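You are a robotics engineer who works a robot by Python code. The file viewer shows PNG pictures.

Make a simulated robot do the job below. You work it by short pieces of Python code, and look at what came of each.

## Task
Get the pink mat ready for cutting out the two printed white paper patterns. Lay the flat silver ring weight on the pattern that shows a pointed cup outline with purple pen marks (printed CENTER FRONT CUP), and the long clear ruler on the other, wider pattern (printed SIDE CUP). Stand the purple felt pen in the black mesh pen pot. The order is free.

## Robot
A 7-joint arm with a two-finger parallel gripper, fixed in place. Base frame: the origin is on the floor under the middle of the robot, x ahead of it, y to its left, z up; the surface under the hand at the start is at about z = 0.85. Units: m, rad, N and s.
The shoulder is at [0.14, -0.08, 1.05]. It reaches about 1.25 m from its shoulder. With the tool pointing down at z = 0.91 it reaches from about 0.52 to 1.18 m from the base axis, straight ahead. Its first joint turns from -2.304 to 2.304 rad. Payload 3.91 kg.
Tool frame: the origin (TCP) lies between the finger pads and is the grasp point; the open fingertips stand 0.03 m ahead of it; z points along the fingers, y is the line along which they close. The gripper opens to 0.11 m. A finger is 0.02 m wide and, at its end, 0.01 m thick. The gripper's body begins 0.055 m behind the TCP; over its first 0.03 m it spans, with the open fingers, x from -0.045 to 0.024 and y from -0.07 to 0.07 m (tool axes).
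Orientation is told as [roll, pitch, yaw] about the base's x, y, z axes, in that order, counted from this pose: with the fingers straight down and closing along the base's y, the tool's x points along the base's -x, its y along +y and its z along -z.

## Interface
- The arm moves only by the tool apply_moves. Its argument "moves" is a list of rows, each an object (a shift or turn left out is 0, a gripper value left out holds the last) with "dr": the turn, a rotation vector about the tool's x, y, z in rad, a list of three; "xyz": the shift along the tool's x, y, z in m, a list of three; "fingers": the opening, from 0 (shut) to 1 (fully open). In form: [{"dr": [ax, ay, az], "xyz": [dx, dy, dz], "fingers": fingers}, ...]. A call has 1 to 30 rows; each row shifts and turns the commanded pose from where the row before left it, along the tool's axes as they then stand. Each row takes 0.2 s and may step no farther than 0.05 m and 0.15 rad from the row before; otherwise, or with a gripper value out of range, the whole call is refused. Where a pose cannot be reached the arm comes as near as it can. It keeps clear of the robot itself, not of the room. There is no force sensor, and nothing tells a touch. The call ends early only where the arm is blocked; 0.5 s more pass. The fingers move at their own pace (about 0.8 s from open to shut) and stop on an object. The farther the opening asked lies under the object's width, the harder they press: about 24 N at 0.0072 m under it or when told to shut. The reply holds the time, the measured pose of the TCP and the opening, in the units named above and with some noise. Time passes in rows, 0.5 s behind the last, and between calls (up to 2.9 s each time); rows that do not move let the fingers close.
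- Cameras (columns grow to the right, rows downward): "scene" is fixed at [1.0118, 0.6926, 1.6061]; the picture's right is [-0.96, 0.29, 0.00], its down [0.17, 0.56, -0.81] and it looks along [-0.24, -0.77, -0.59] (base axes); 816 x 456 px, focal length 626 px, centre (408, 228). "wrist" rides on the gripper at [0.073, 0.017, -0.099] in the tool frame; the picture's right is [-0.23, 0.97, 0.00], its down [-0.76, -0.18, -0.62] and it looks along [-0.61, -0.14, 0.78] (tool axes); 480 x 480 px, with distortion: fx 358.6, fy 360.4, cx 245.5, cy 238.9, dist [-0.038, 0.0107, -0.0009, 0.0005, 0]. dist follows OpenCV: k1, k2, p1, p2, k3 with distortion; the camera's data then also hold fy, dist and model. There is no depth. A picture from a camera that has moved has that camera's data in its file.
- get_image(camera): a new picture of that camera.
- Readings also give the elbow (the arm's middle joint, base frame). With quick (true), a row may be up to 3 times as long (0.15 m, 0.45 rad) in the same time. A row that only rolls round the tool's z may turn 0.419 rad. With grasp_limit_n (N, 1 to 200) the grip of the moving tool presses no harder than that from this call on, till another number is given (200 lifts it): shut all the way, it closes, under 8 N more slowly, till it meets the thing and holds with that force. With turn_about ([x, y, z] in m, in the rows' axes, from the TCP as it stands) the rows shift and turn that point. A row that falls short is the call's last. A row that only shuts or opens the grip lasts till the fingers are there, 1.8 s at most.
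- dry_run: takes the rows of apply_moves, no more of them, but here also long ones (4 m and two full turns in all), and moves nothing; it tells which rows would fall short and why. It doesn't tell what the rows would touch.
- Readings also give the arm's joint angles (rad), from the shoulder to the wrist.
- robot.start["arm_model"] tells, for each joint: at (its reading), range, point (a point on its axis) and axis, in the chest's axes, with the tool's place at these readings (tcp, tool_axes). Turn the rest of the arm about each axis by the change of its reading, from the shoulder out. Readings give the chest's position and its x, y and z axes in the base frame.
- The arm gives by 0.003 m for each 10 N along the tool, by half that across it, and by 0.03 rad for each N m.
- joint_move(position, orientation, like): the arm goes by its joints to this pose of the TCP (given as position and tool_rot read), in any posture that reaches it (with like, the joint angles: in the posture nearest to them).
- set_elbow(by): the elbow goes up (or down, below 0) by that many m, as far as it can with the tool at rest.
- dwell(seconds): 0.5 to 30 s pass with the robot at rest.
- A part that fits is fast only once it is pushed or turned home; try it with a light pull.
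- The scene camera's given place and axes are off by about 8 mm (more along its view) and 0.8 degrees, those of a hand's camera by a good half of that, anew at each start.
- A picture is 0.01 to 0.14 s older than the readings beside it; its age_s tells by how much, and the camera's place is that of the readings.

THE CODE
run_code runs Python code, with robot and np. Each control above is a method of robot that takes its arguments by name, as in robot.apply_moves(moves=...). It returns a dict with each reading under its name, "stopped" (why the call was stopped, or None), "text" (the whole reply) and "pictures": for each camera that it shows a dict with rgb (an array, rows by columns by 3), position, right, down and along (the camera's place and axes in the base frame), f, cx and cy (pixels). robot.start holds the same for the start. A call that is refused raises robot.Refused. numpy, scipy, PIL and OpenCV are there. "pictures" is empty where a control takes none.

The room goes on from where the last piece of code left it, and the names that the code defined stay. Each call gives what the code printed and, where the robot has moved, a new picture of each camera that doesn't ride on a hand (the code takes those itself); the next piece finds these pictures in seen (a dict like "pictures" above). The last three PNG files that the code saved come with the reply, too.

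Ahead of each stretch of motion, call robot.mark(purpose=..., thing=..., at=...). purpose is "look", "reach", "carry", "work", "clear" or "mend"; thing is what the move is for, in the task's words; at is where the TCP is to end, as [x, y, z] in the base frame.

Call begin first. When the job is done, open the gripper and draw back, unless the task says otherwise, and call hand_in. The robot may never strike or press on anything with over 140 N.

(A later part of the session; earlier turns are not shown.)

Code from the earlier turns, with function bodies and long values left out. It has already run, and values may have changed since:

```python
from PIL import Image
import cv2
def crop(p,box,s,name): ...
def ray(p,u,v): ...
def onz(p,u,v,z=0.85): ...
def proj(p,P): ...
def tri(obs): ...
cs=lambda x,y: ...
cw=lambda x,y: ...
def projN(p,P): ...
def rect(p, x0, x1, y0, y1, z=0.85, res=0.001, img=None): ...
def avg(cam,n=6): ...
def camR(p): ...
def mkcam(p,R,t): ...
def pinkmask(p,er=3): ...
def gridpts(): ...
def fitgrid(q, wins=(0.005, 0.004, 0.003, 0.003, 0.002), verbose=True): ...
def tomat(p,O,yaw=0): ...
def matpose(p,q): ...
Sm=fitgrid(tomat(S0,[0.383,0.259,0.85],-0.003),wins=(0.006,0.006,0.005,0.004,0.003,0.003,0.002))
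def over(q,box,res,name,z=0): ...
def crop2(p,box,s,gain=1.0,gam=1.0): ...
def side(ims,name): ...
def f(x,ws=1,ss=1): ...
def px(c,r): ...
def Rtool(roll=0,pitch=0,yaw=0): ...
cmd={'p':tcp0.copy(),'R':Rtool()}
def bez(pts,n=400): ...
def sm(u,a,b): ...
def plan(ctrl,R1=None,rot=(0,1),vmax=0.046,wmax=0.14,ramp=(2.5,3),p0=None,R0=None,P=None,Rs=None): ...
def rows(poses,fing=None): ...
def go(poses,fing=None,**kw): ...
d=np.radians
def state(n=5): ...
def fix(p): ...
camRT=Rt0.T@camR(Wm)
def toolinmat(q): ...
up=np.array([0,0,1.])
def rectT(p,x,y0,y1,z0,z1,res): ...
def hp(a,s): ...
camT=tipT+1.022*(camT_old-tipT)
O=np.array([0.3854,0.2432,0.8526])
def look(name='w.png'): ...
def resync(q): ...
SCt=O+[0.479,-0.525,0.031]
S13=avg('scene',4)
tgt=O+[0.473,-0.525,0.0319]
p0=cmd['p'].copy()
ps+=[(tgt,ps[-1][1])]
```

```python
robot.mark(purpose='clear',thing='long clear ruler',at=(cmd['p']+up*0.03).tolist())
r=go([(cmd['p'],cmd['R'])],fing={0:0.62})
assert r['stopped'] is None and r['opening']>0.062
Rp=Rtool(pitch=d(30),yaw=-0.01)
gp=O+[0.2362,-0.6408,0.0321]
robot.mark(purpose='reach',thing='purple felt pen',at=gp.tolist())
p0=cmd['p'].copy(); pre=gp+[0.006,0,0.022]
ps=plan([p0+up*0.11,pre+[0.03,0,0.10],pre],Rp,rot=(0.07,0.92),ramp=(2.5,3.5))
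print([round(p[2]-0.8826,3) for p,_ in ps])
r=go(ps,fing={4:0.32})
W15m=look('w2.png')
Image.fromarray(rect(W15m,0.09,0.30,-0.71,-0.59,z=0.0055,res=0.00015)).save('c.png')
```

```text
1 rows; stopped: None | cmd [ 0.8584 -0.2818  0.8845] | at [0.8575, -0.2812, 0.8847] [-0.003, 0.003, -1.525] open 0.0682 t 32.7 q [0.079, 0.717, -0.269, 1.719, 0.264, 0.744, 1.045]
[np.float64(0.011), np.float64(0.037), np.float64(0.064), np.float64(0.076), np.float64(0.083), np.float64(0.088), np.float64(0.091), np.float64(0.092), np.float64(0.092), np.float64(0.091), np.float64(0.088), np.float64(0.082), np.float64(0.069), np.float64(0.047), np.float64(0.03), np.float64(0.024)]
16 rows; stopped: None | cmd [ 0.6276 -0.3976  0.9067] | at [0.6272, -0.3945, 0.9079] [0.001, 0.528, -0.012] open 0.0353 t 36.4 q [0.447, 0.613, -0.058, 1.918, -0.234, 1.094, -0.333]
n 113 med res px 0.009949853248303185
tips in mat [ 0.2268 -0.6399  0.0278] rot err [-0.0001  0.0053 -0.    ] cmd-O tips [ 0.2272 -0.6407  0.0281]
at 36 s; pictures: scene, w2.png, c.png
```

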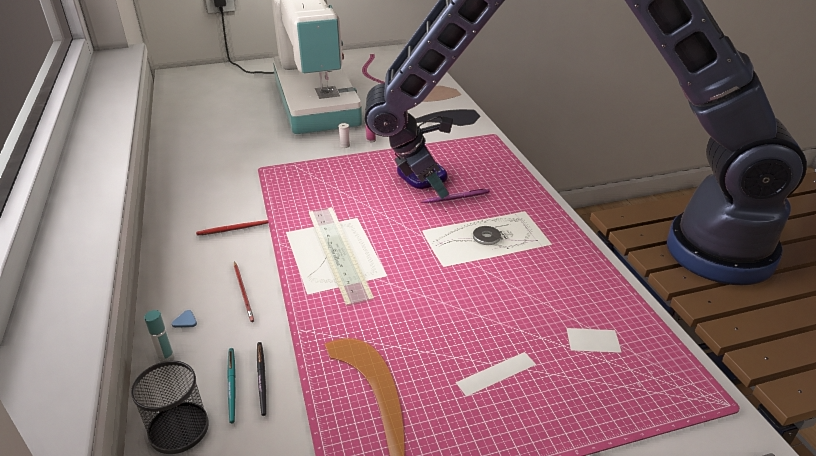

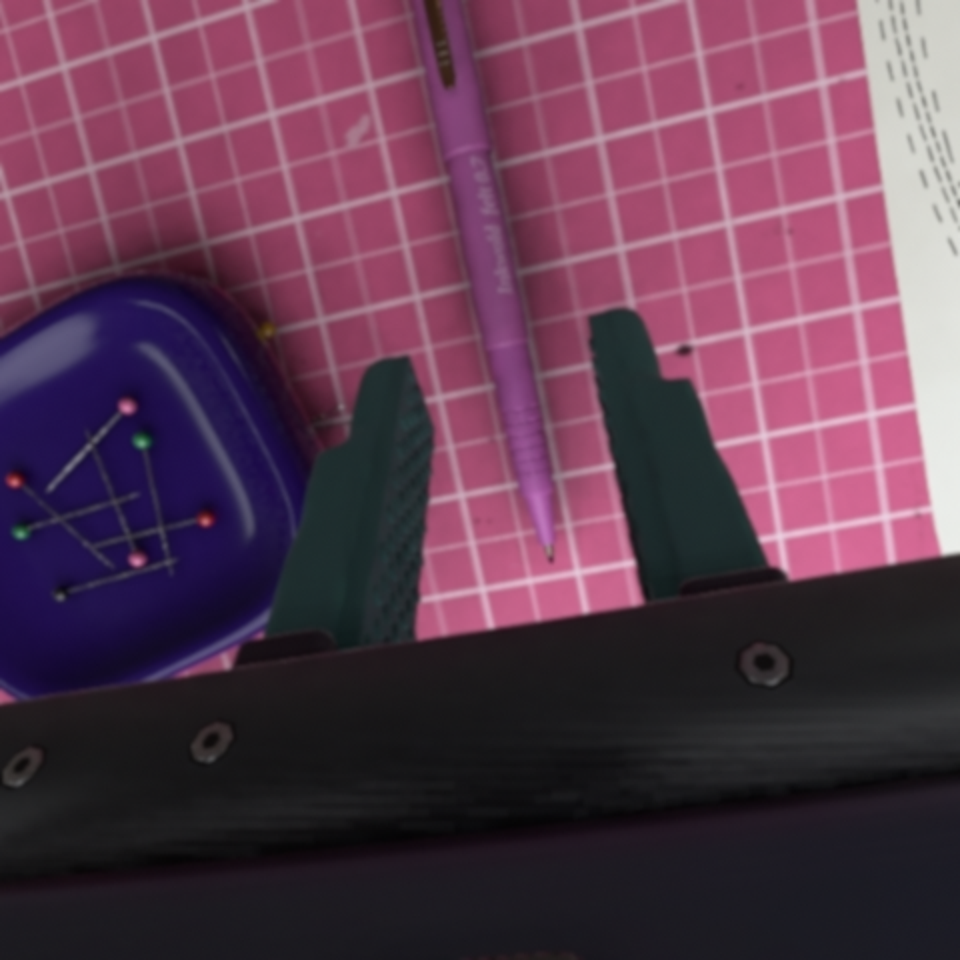

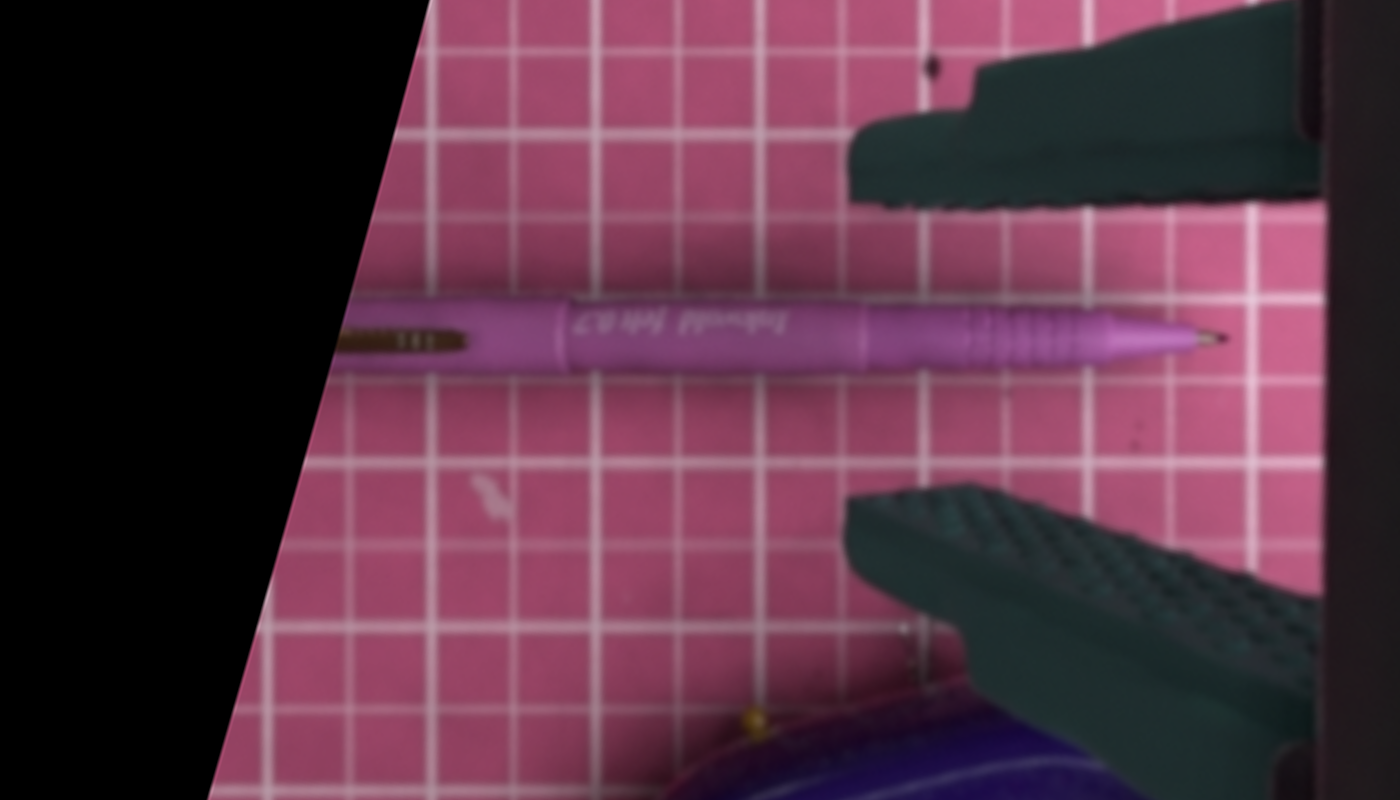

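```python
g=cmd['p']+[-0.006,-0.0006,-0.0212]
r=go(plan([g],vmax=0.012,ramp=(1,2.5)))
W16m=look('w1.png')
pt,Rt=toolinmat(W16m); low=(pt+Rt@[-0.01,0,0.0307])[2]; print('low corner',low)
if r['stopped'] is None and 0.0<low<0.0016:
    r=go([(cmd['p'],cmd['R'])],fing={0:0.0},grasp_limit_n=18)
    W17m=look('w2.png')
```

```text
4 rows; stopped: None | cmd [ 0.6216 -0.3982  0.8855] | at [0.6225, -0.3962, 0.8852] [0.001, 0.528, -0.012] open 0.0353 t 37.7 q [0.449, 0.639, -0.061, 1.932, -0.237, 1.056, -0.326]
n 83 med res px 0.036438514676765225
tips in mat [ 0.2216 -0.6401  0.0063] rot err [-0.0006  0.0052 -0.0003] cmd-O tips [ 0.2212 -0.6413  0.0069]
low corner 0.0006655061432658399
1 rows; stopped: None | cmd [ 0.6216 -0.3982  0.8855] | at [0.6228, -0.396, 0.8847] [-0.001, 0.528, -0.011] open 0.0086 t 39.0 q [0.449, 0.639, -0.061, 1.93, -0.237, 1.058, -0.326]
n 89 med res px 0.022424625136063223
tips in mat [ 0.2218 -0.6401  0.0069] rot err [ 0.0005  0.0061 -0.0005] cmd-O tips [ 0.2212 -0.6413  0.0069]
at 39 s; pictures: scene, w1.png, w2.png
```

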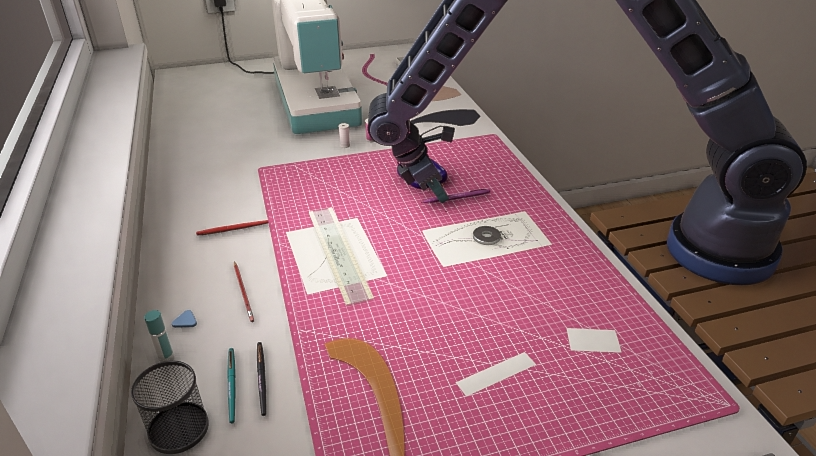

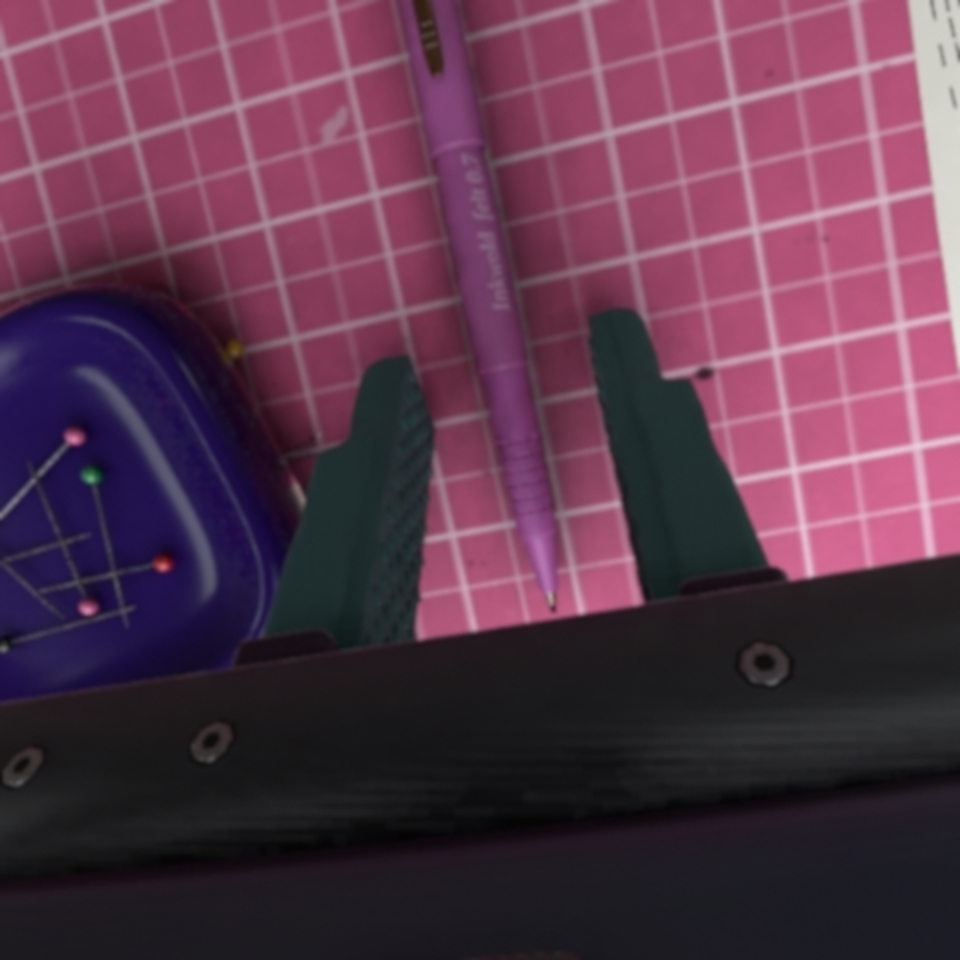

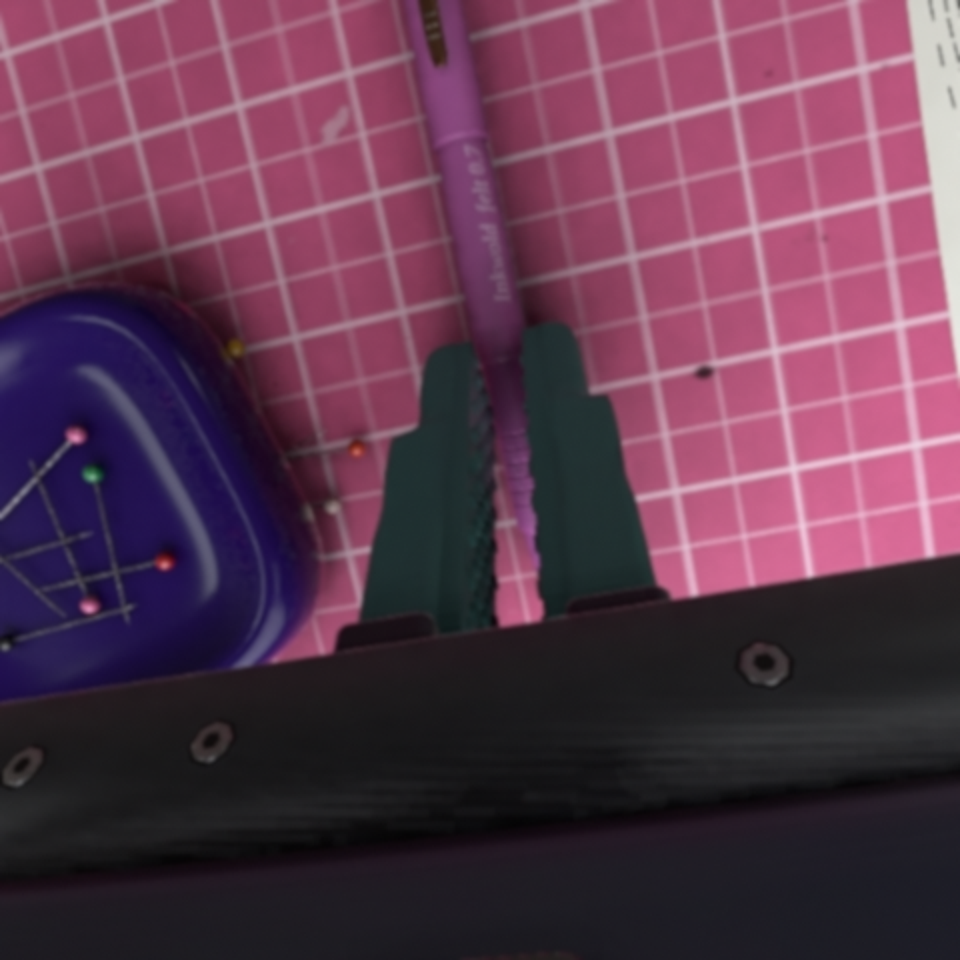

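```python
pt,Rt=toolinmat(W17m)
capT=Rt.T@(np.array([0.1128,-0.640,0.0058])-pt); tipPT=Rt.T@(np.array([0.273,-0.6406,0.005])-pt); print(capT,tipPT)
yawP=0.129; Rd=Rtool(pitch=-d(50),yaw=yawP); ex=np.array([np.cos(yawP),np.sin(yawP),0])
potc=O+[0.7754,-0.191,0]
bot=potc+0.006*ex+up*0.002
fin=bot-Rd@capT; print('final tcp',fin,'pen dir',Rd@(tipPT-capT)/0.16)
pre=potc+up*0.118-0.002*ex-Rd@capT
robot.mark(purpose='carry',thing='purple felt pen',at=fin.tolist())
p0=cmd['p'].copy()
ps=plan([p0+up*0.20,pre+[-0.08,-0.06,0.07],pre],Rd,rot=(0.07,0.9),ramp=(3.5,4))
for p,R in ps: print((p+R@capT).round(3),end=' ')
dr=robot.dry_run(moves=rows(ps)); print(dr['text'])
if 'every row is in reach' in dr['text']:
    r=go(ps)
    W18=state(); crop(W18,(0,0,480,480),2,'w.png')
    S18=avg('scene',5); crop(S18,(60,200,300,456),4,'c.png')
```

```text
[ 0.0935 -0.001   0.086 ] [-0.0452  0.0001  0.0057]
final tcp [1.1609 0.0532 0.9815] pen dir [0.1704 0.029  0.9862]
[ 0.498 -0.398  0.864] [ 0.5   -0.396  0.882] [ 0.509 -0.388  0.911] [ 0.53  -0.371  0.943] [ 0.557 -0.349  0.964] [ 0.588 -0.326  0.977] [ 0.623 -0.301  0.985] [ 0.661 -0.275  0.988] [ 0.702 -0.249  0.989] [ 0.744 -0.223  0.989] [ 0.788 -0.197  0.988] [ 0.833 -0.17   0.988] [ 0.881 -0.142  0.989] [ 0.928 -0.114  0.991] [ 0.974 -0.085  0.993] [ 1.017 -0.057  0.995] [ 1.058 -0.028  0.995] [ 1.094 -0.     0.993] [1.123 0.024 0.987] [1.143 0.04  0.98 ] [1.155 0.049 0.974] [1.159 0.052 0.971] every row is in reach
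22 rows; stopped: None | cmd [1.1529 0.0522 1.0975] | at [1.1541, 0.0526, 1.0982] [0.002, -0.867, 0.126] open 0.0086 t 44.0 q [-0.148, 0.749, -0.03, 1.292, 0.051, 0.234, -0.033]
at 44 s; pictures: scene, w.png, c.png
```

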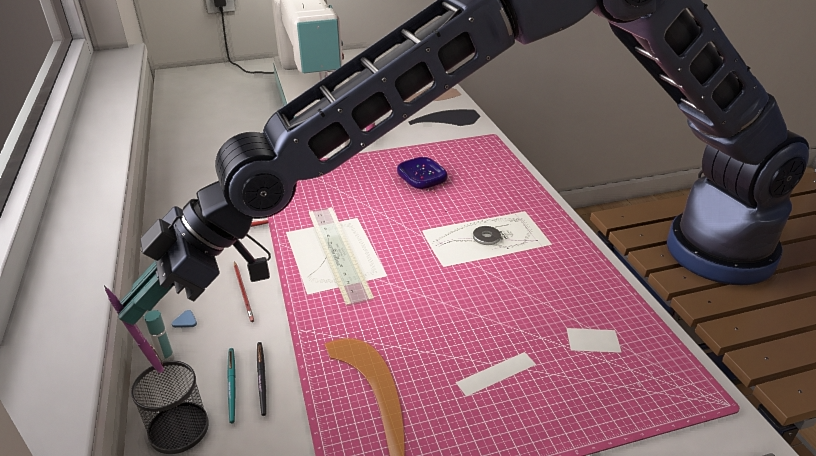

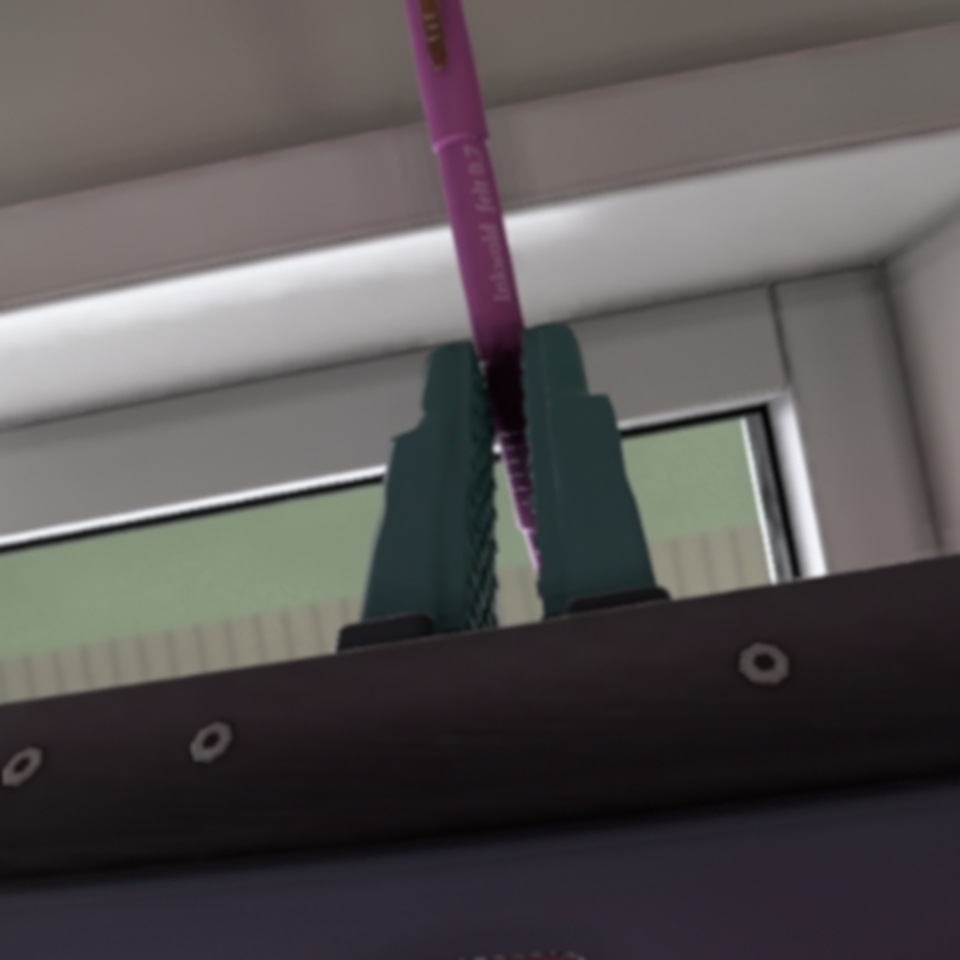

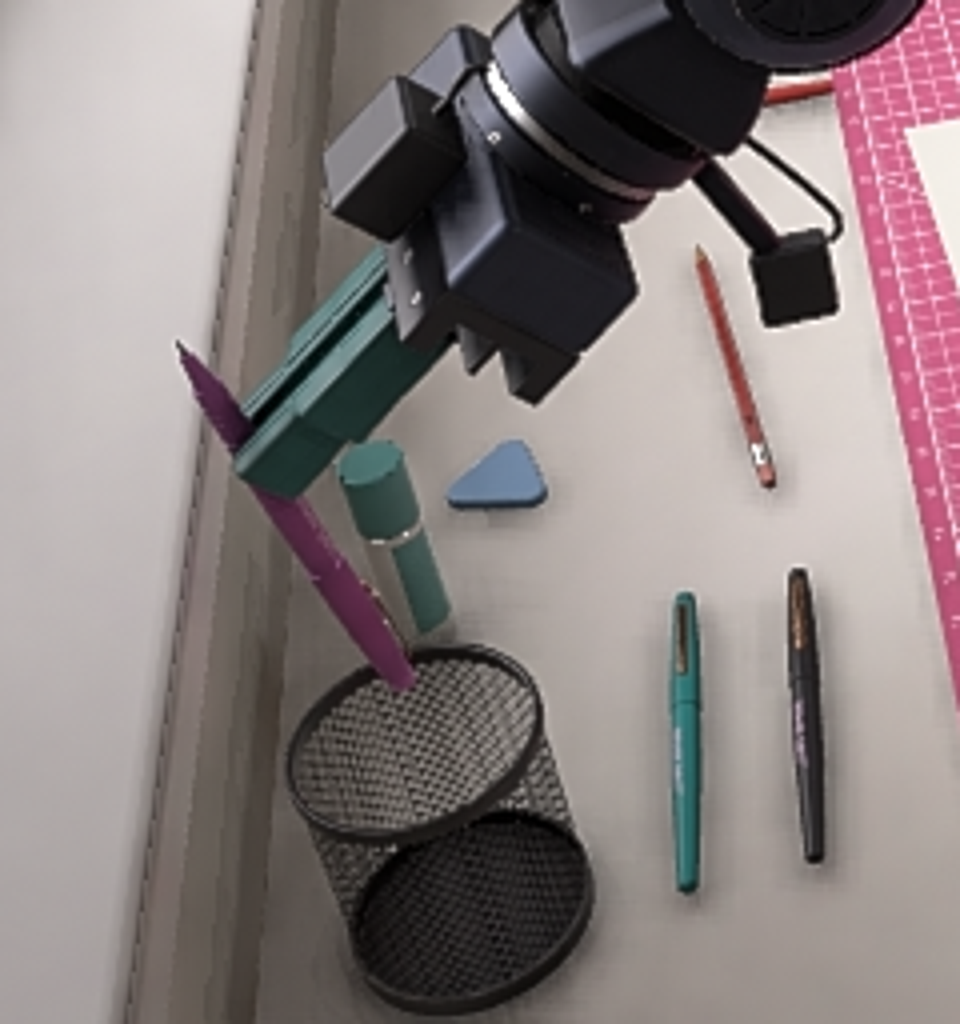

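```python
for nm,T in(('cap',capT),('tip',tipPT)):
    P=cmd['p']+cmd['R']@T; print(nm,P,(proj(Sm,P-O)+.5-[60,200])*4)
Wb=mkcam(W18,cmd['R']@camRT,cmd['p']+cmd['R']@camT-O)
def plane(p,a,b):
    o,d1=ray(p,*a);_,d2=ray(p,*b); n=np.cross(d1,d2); n/=np.linalg.norm(n); return n,n@o
n1,c1=plane(Sm,(60+255/4,200+0),(60+112/4,200+1020/4))
for nm,(a,b) in {'sill top edge':(cw(0,315),cw(960,128))}.items():
    n2,c2=plane(Wb,a,b); A=np.array([n1,n2,[0,1,0]]); print(nm,np.linalg.solve(A,[c1,c2,-0.19])+O)
im=np.array(crop2(S18,(110,330,230,456),8)).copy()
for z,rad in((0.093,0.0407),(-0.003,0.0407)):
    for a in np.linspace(0,2*np.pi,48):
        u=(proj(Sm,potc-O+[rad*np.cos(a),rad*np.sin(a),z])+.5-[110,330])*8; cv2.circle(im,tuple(int(x) for x in u),2,(0,255,0),-1)
Image.fromarray(im).save('c.png')
```

```text
cap [1.1588 0.0519 0.9706] [403.0917 684.4297]
tip [1.1861 0.0566 1.1284] [175.1701 343.2359]
sill top edge [1.2132 0.0532 1.0293]
at 44 s; pictures: c.png
```

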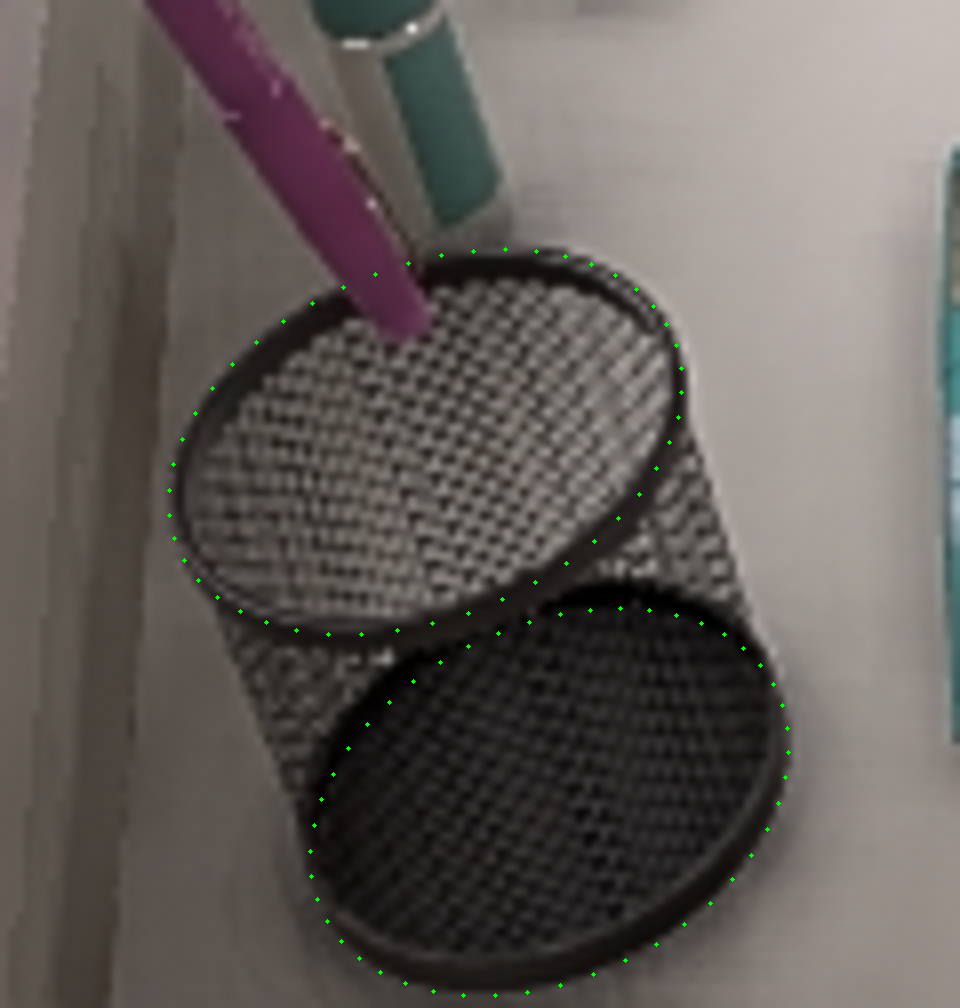

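```python
bot=potc+0.012*ex+up*0.0005; fin=bot-Rd@capT
robot.mark(purpose='carry',thing='purple felt pen',at=fin.tolist())
r=go(plan([fin],vmax=0.03,ramp=(2,4)))
W19=state(); crop(W19,(0,0,480,480),2,'w.png')
S19=avg('scene',5); crop(S19,(80,256,280,456),5,'c.png')
```

```text
7 rows; stopped: None | cmd [1.1668 0.054  0.98  ] | at [1.1686, 0.0536, 0.98] [0.002, -0.869, 0.126] open 0.0086 t 45.8 q [-0.138, 0.878, -0.014, 1.3, 0.051, 0.094, -0.038]
at 46 s; pictures: scene, w.png, c.png
```

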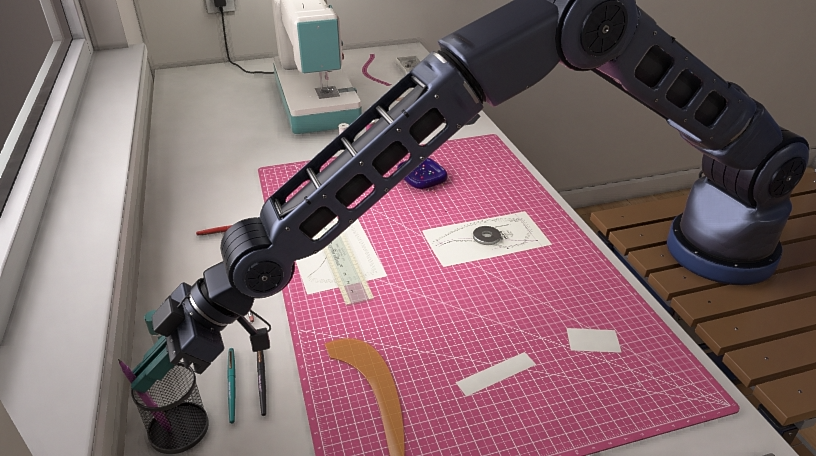

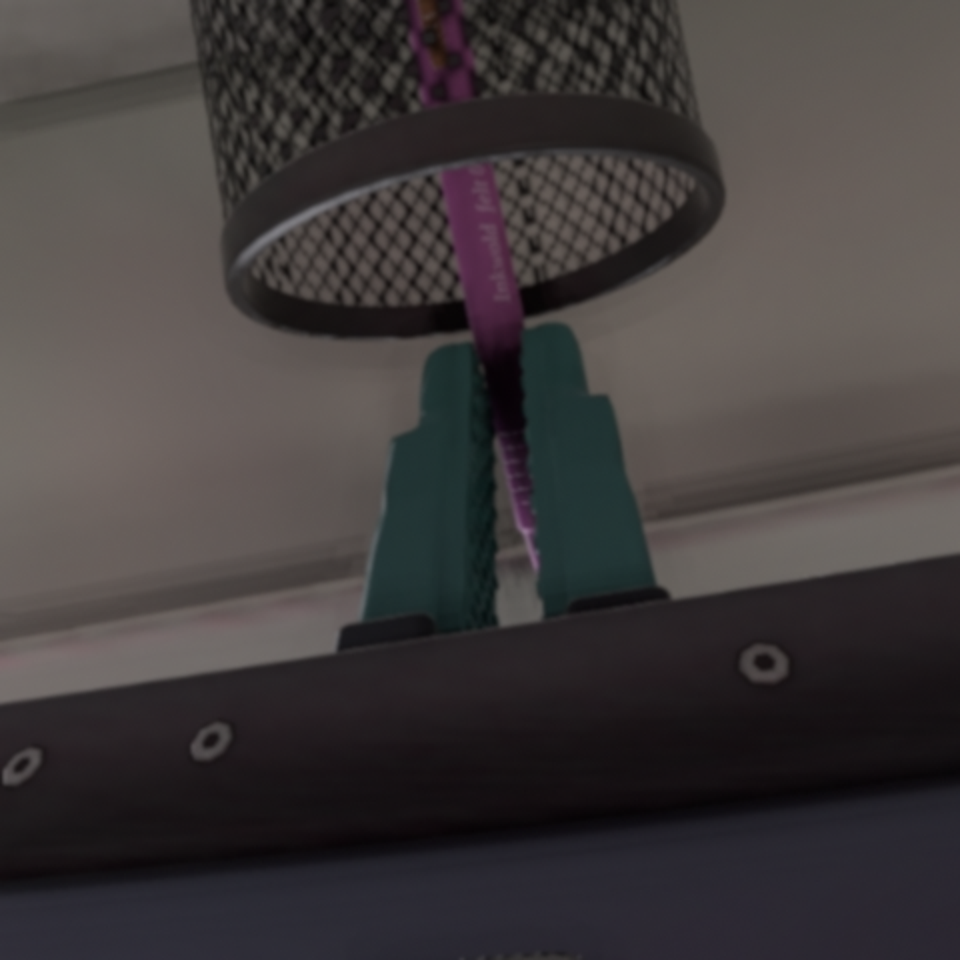

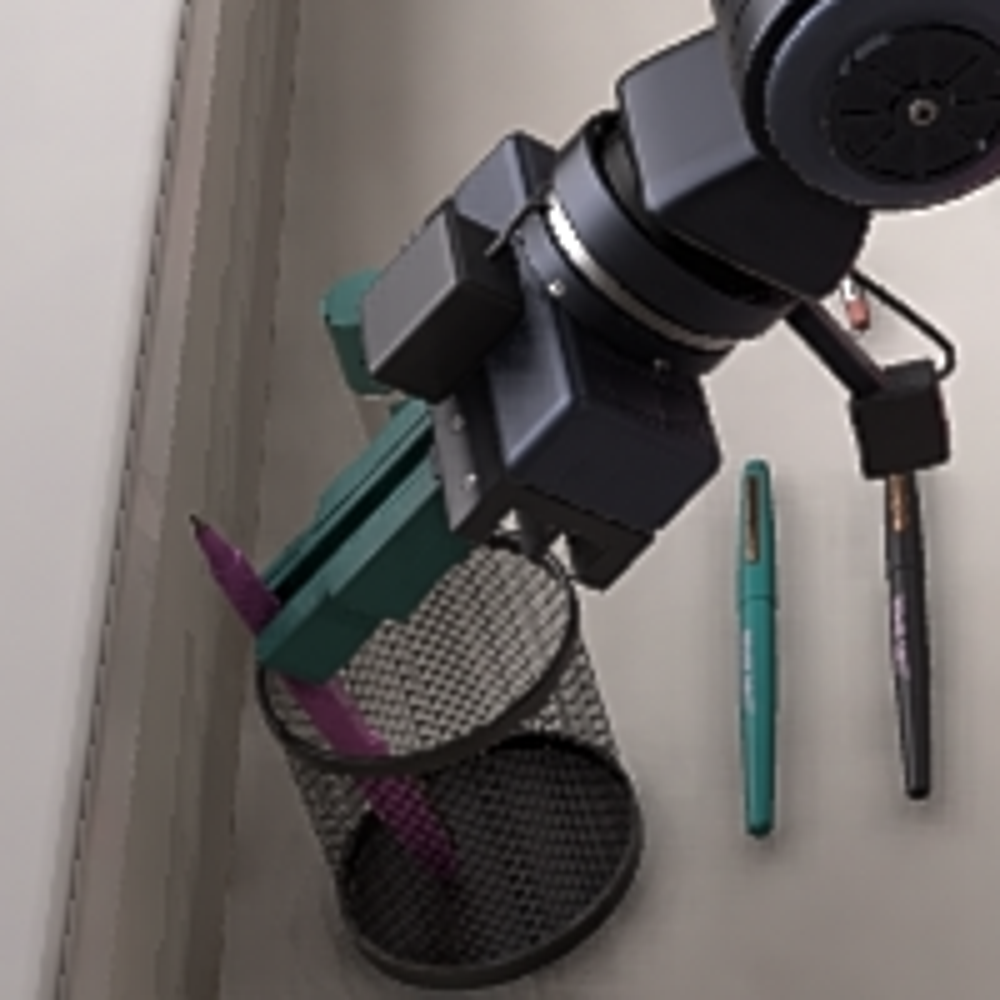

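```python
end=cmd['p']-0.17*ex+up*0.17
robot.mark(purpose='clear',thing='purple felt pen',at=end.tolist())
r=go([(cmd['p'],cmd['R'])],fing={0:0.33})
assert r['stopped'] is None and r['opening']>0.025
p0=cmd['p'].copy()
r=go(plan([p0-0.10*cmd['R'][:,2],end],Rtool(pitch=-d(30),yaw=yawP),rot=(0.25,1.0),ramp=(3,3)),fing={3:1.0},grasp_limit_n=200)
W20=state(); crop(W20,(0,0,480,480),2,'w.png')
S20=avg('scene',5); crop(S20,(80,256,280,456),5,'c.png')
a=rect(mkcam(S20,camR(Sm),Sm['position']),-0.06,0.9,-0.92,0.04,z=0,res=0.0012); b=rect(Sm,-0.06,0.9,-0.92,0.04,z=0,res=0.0012)
Image.fromarray(np.hstack([b,a])).save('s.png')
```

```text
1 rows; stopped: None | cmd [1.1668 0.054  0.98  ] | at [1.1671, 0.053, 0.9794] [0.002, -0.871, 0.126] open 0.0363 t 46.5 q [-0.138, 0.88, -0.014, 1.3, 0.051, 0.093, -0.038]
9 rows; stopped: None | cmd [0.9982 0.0321 1.15  ] | at [0.9986, 0.0315, 1.1482] [0.0, -0.525, 0.124] open 0.1101 t 48.8 q [-0.162, 0.492, -0.045, 1.534, 0.035, 0.59, -0.021]
at 49 s; pictures: scene, w.png, c.png, s.png
```

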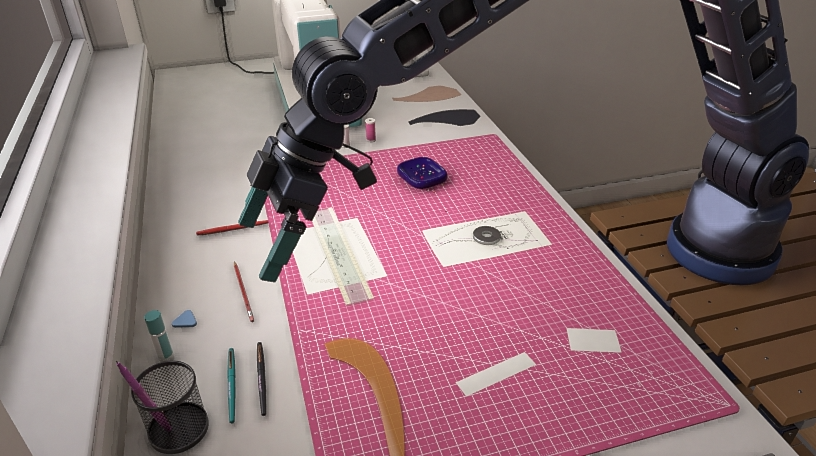

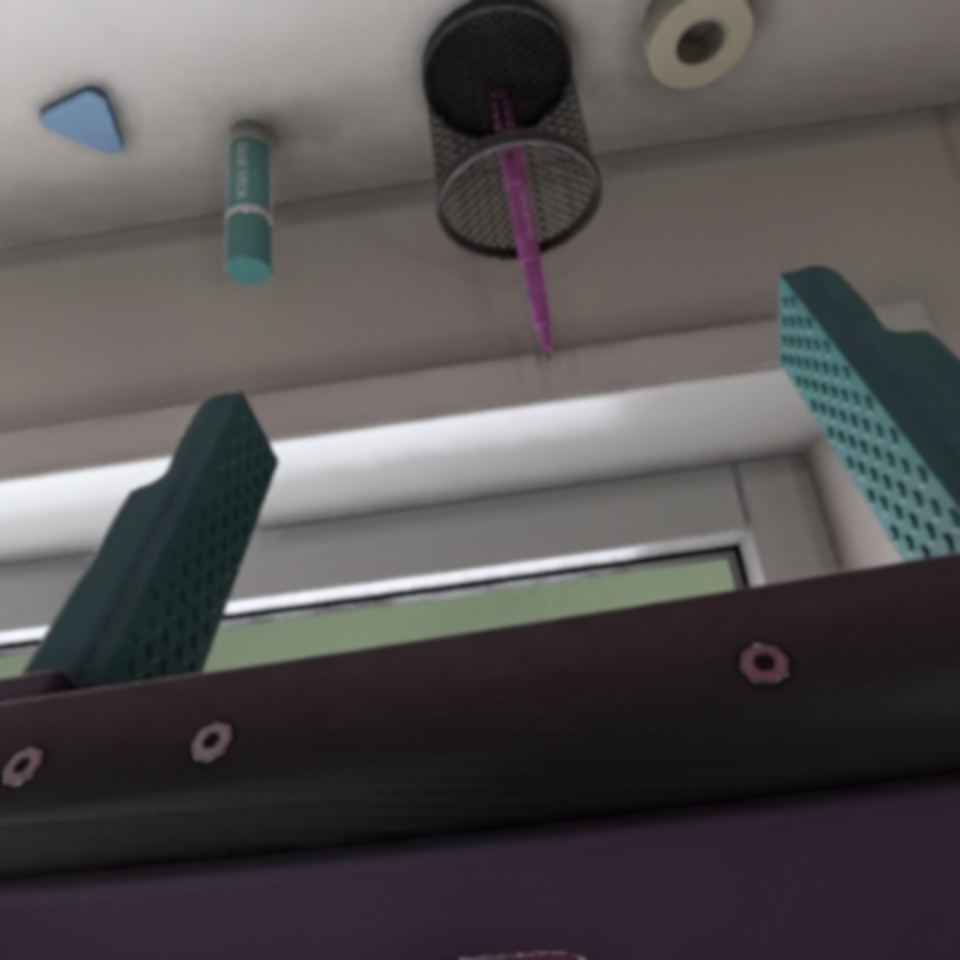

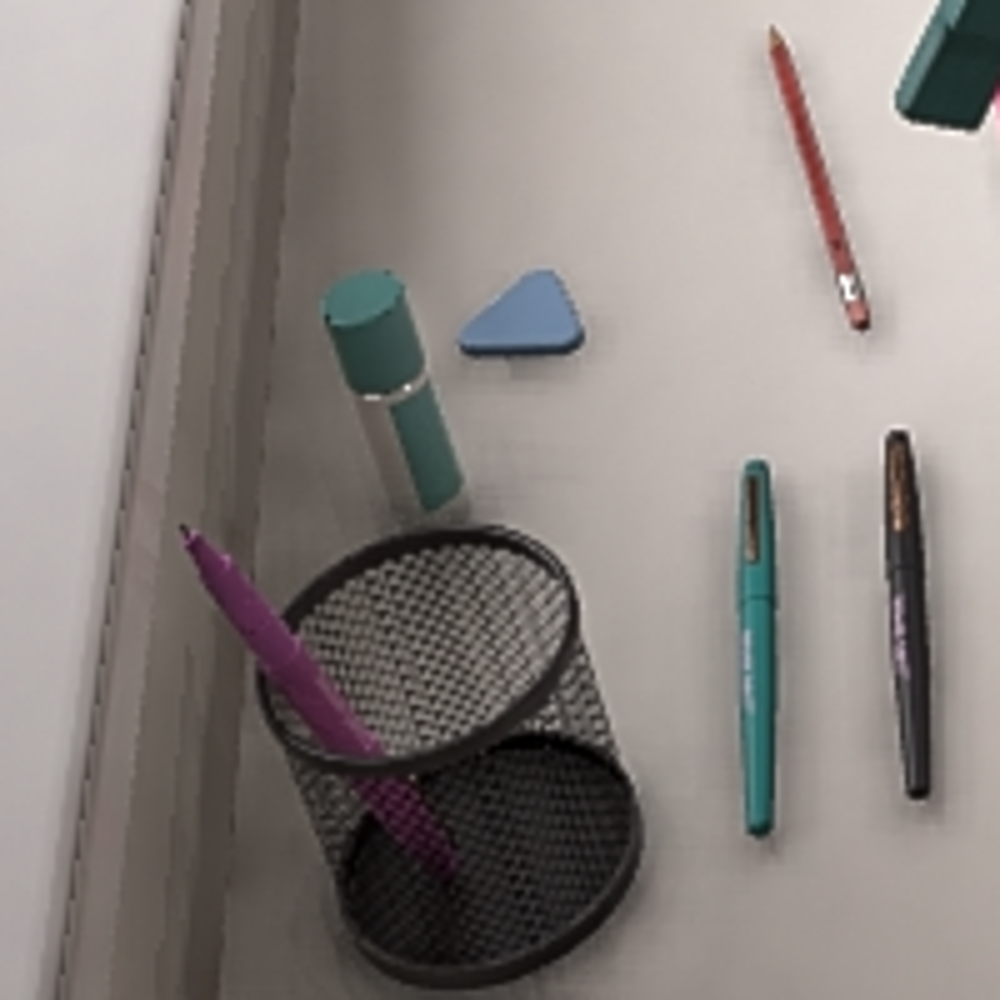

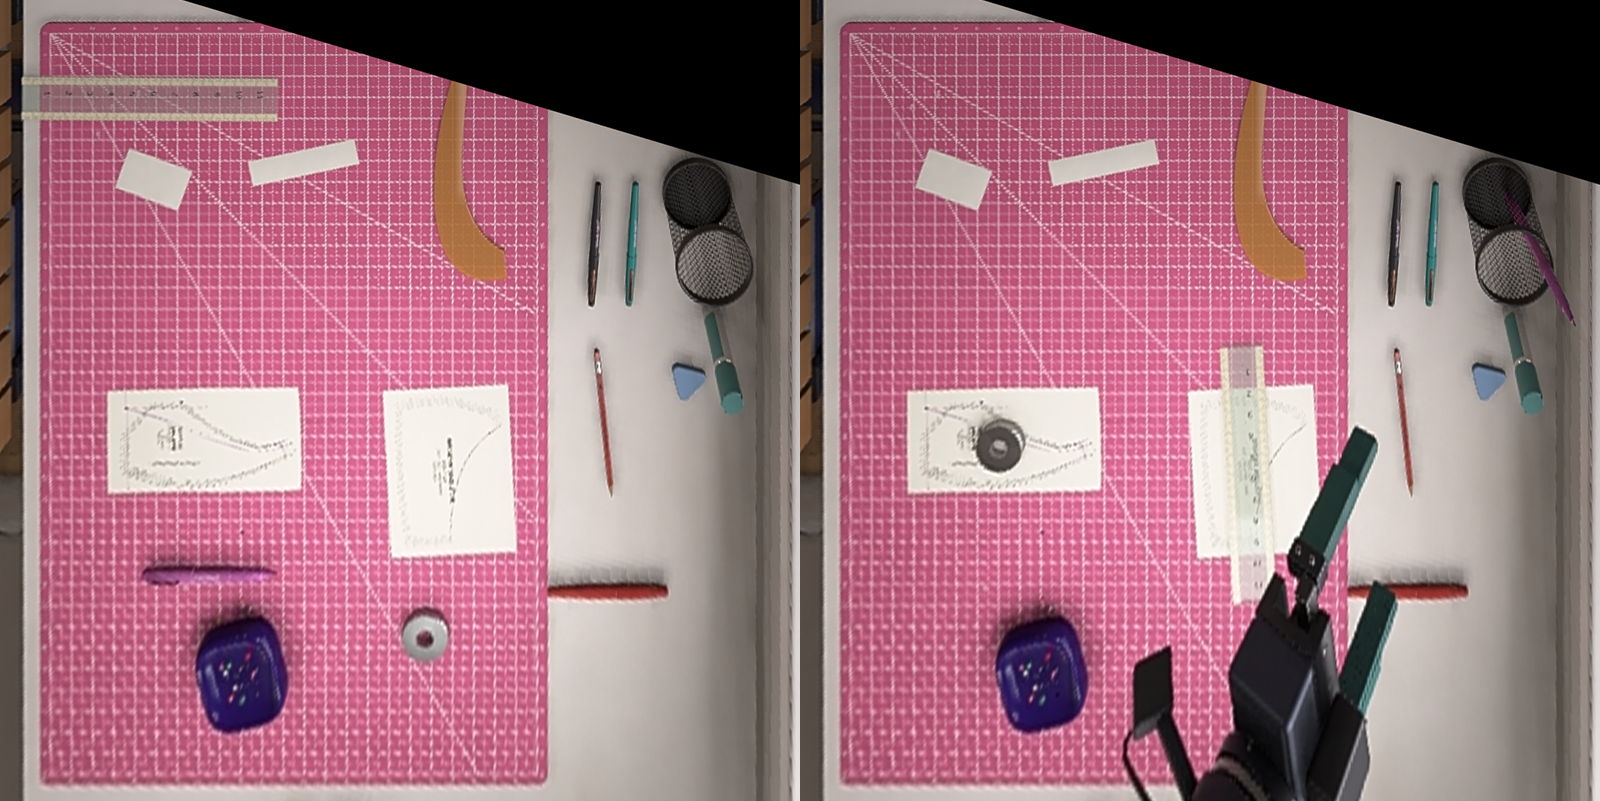

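Request:
hand_in()

```text
Handed in.
```

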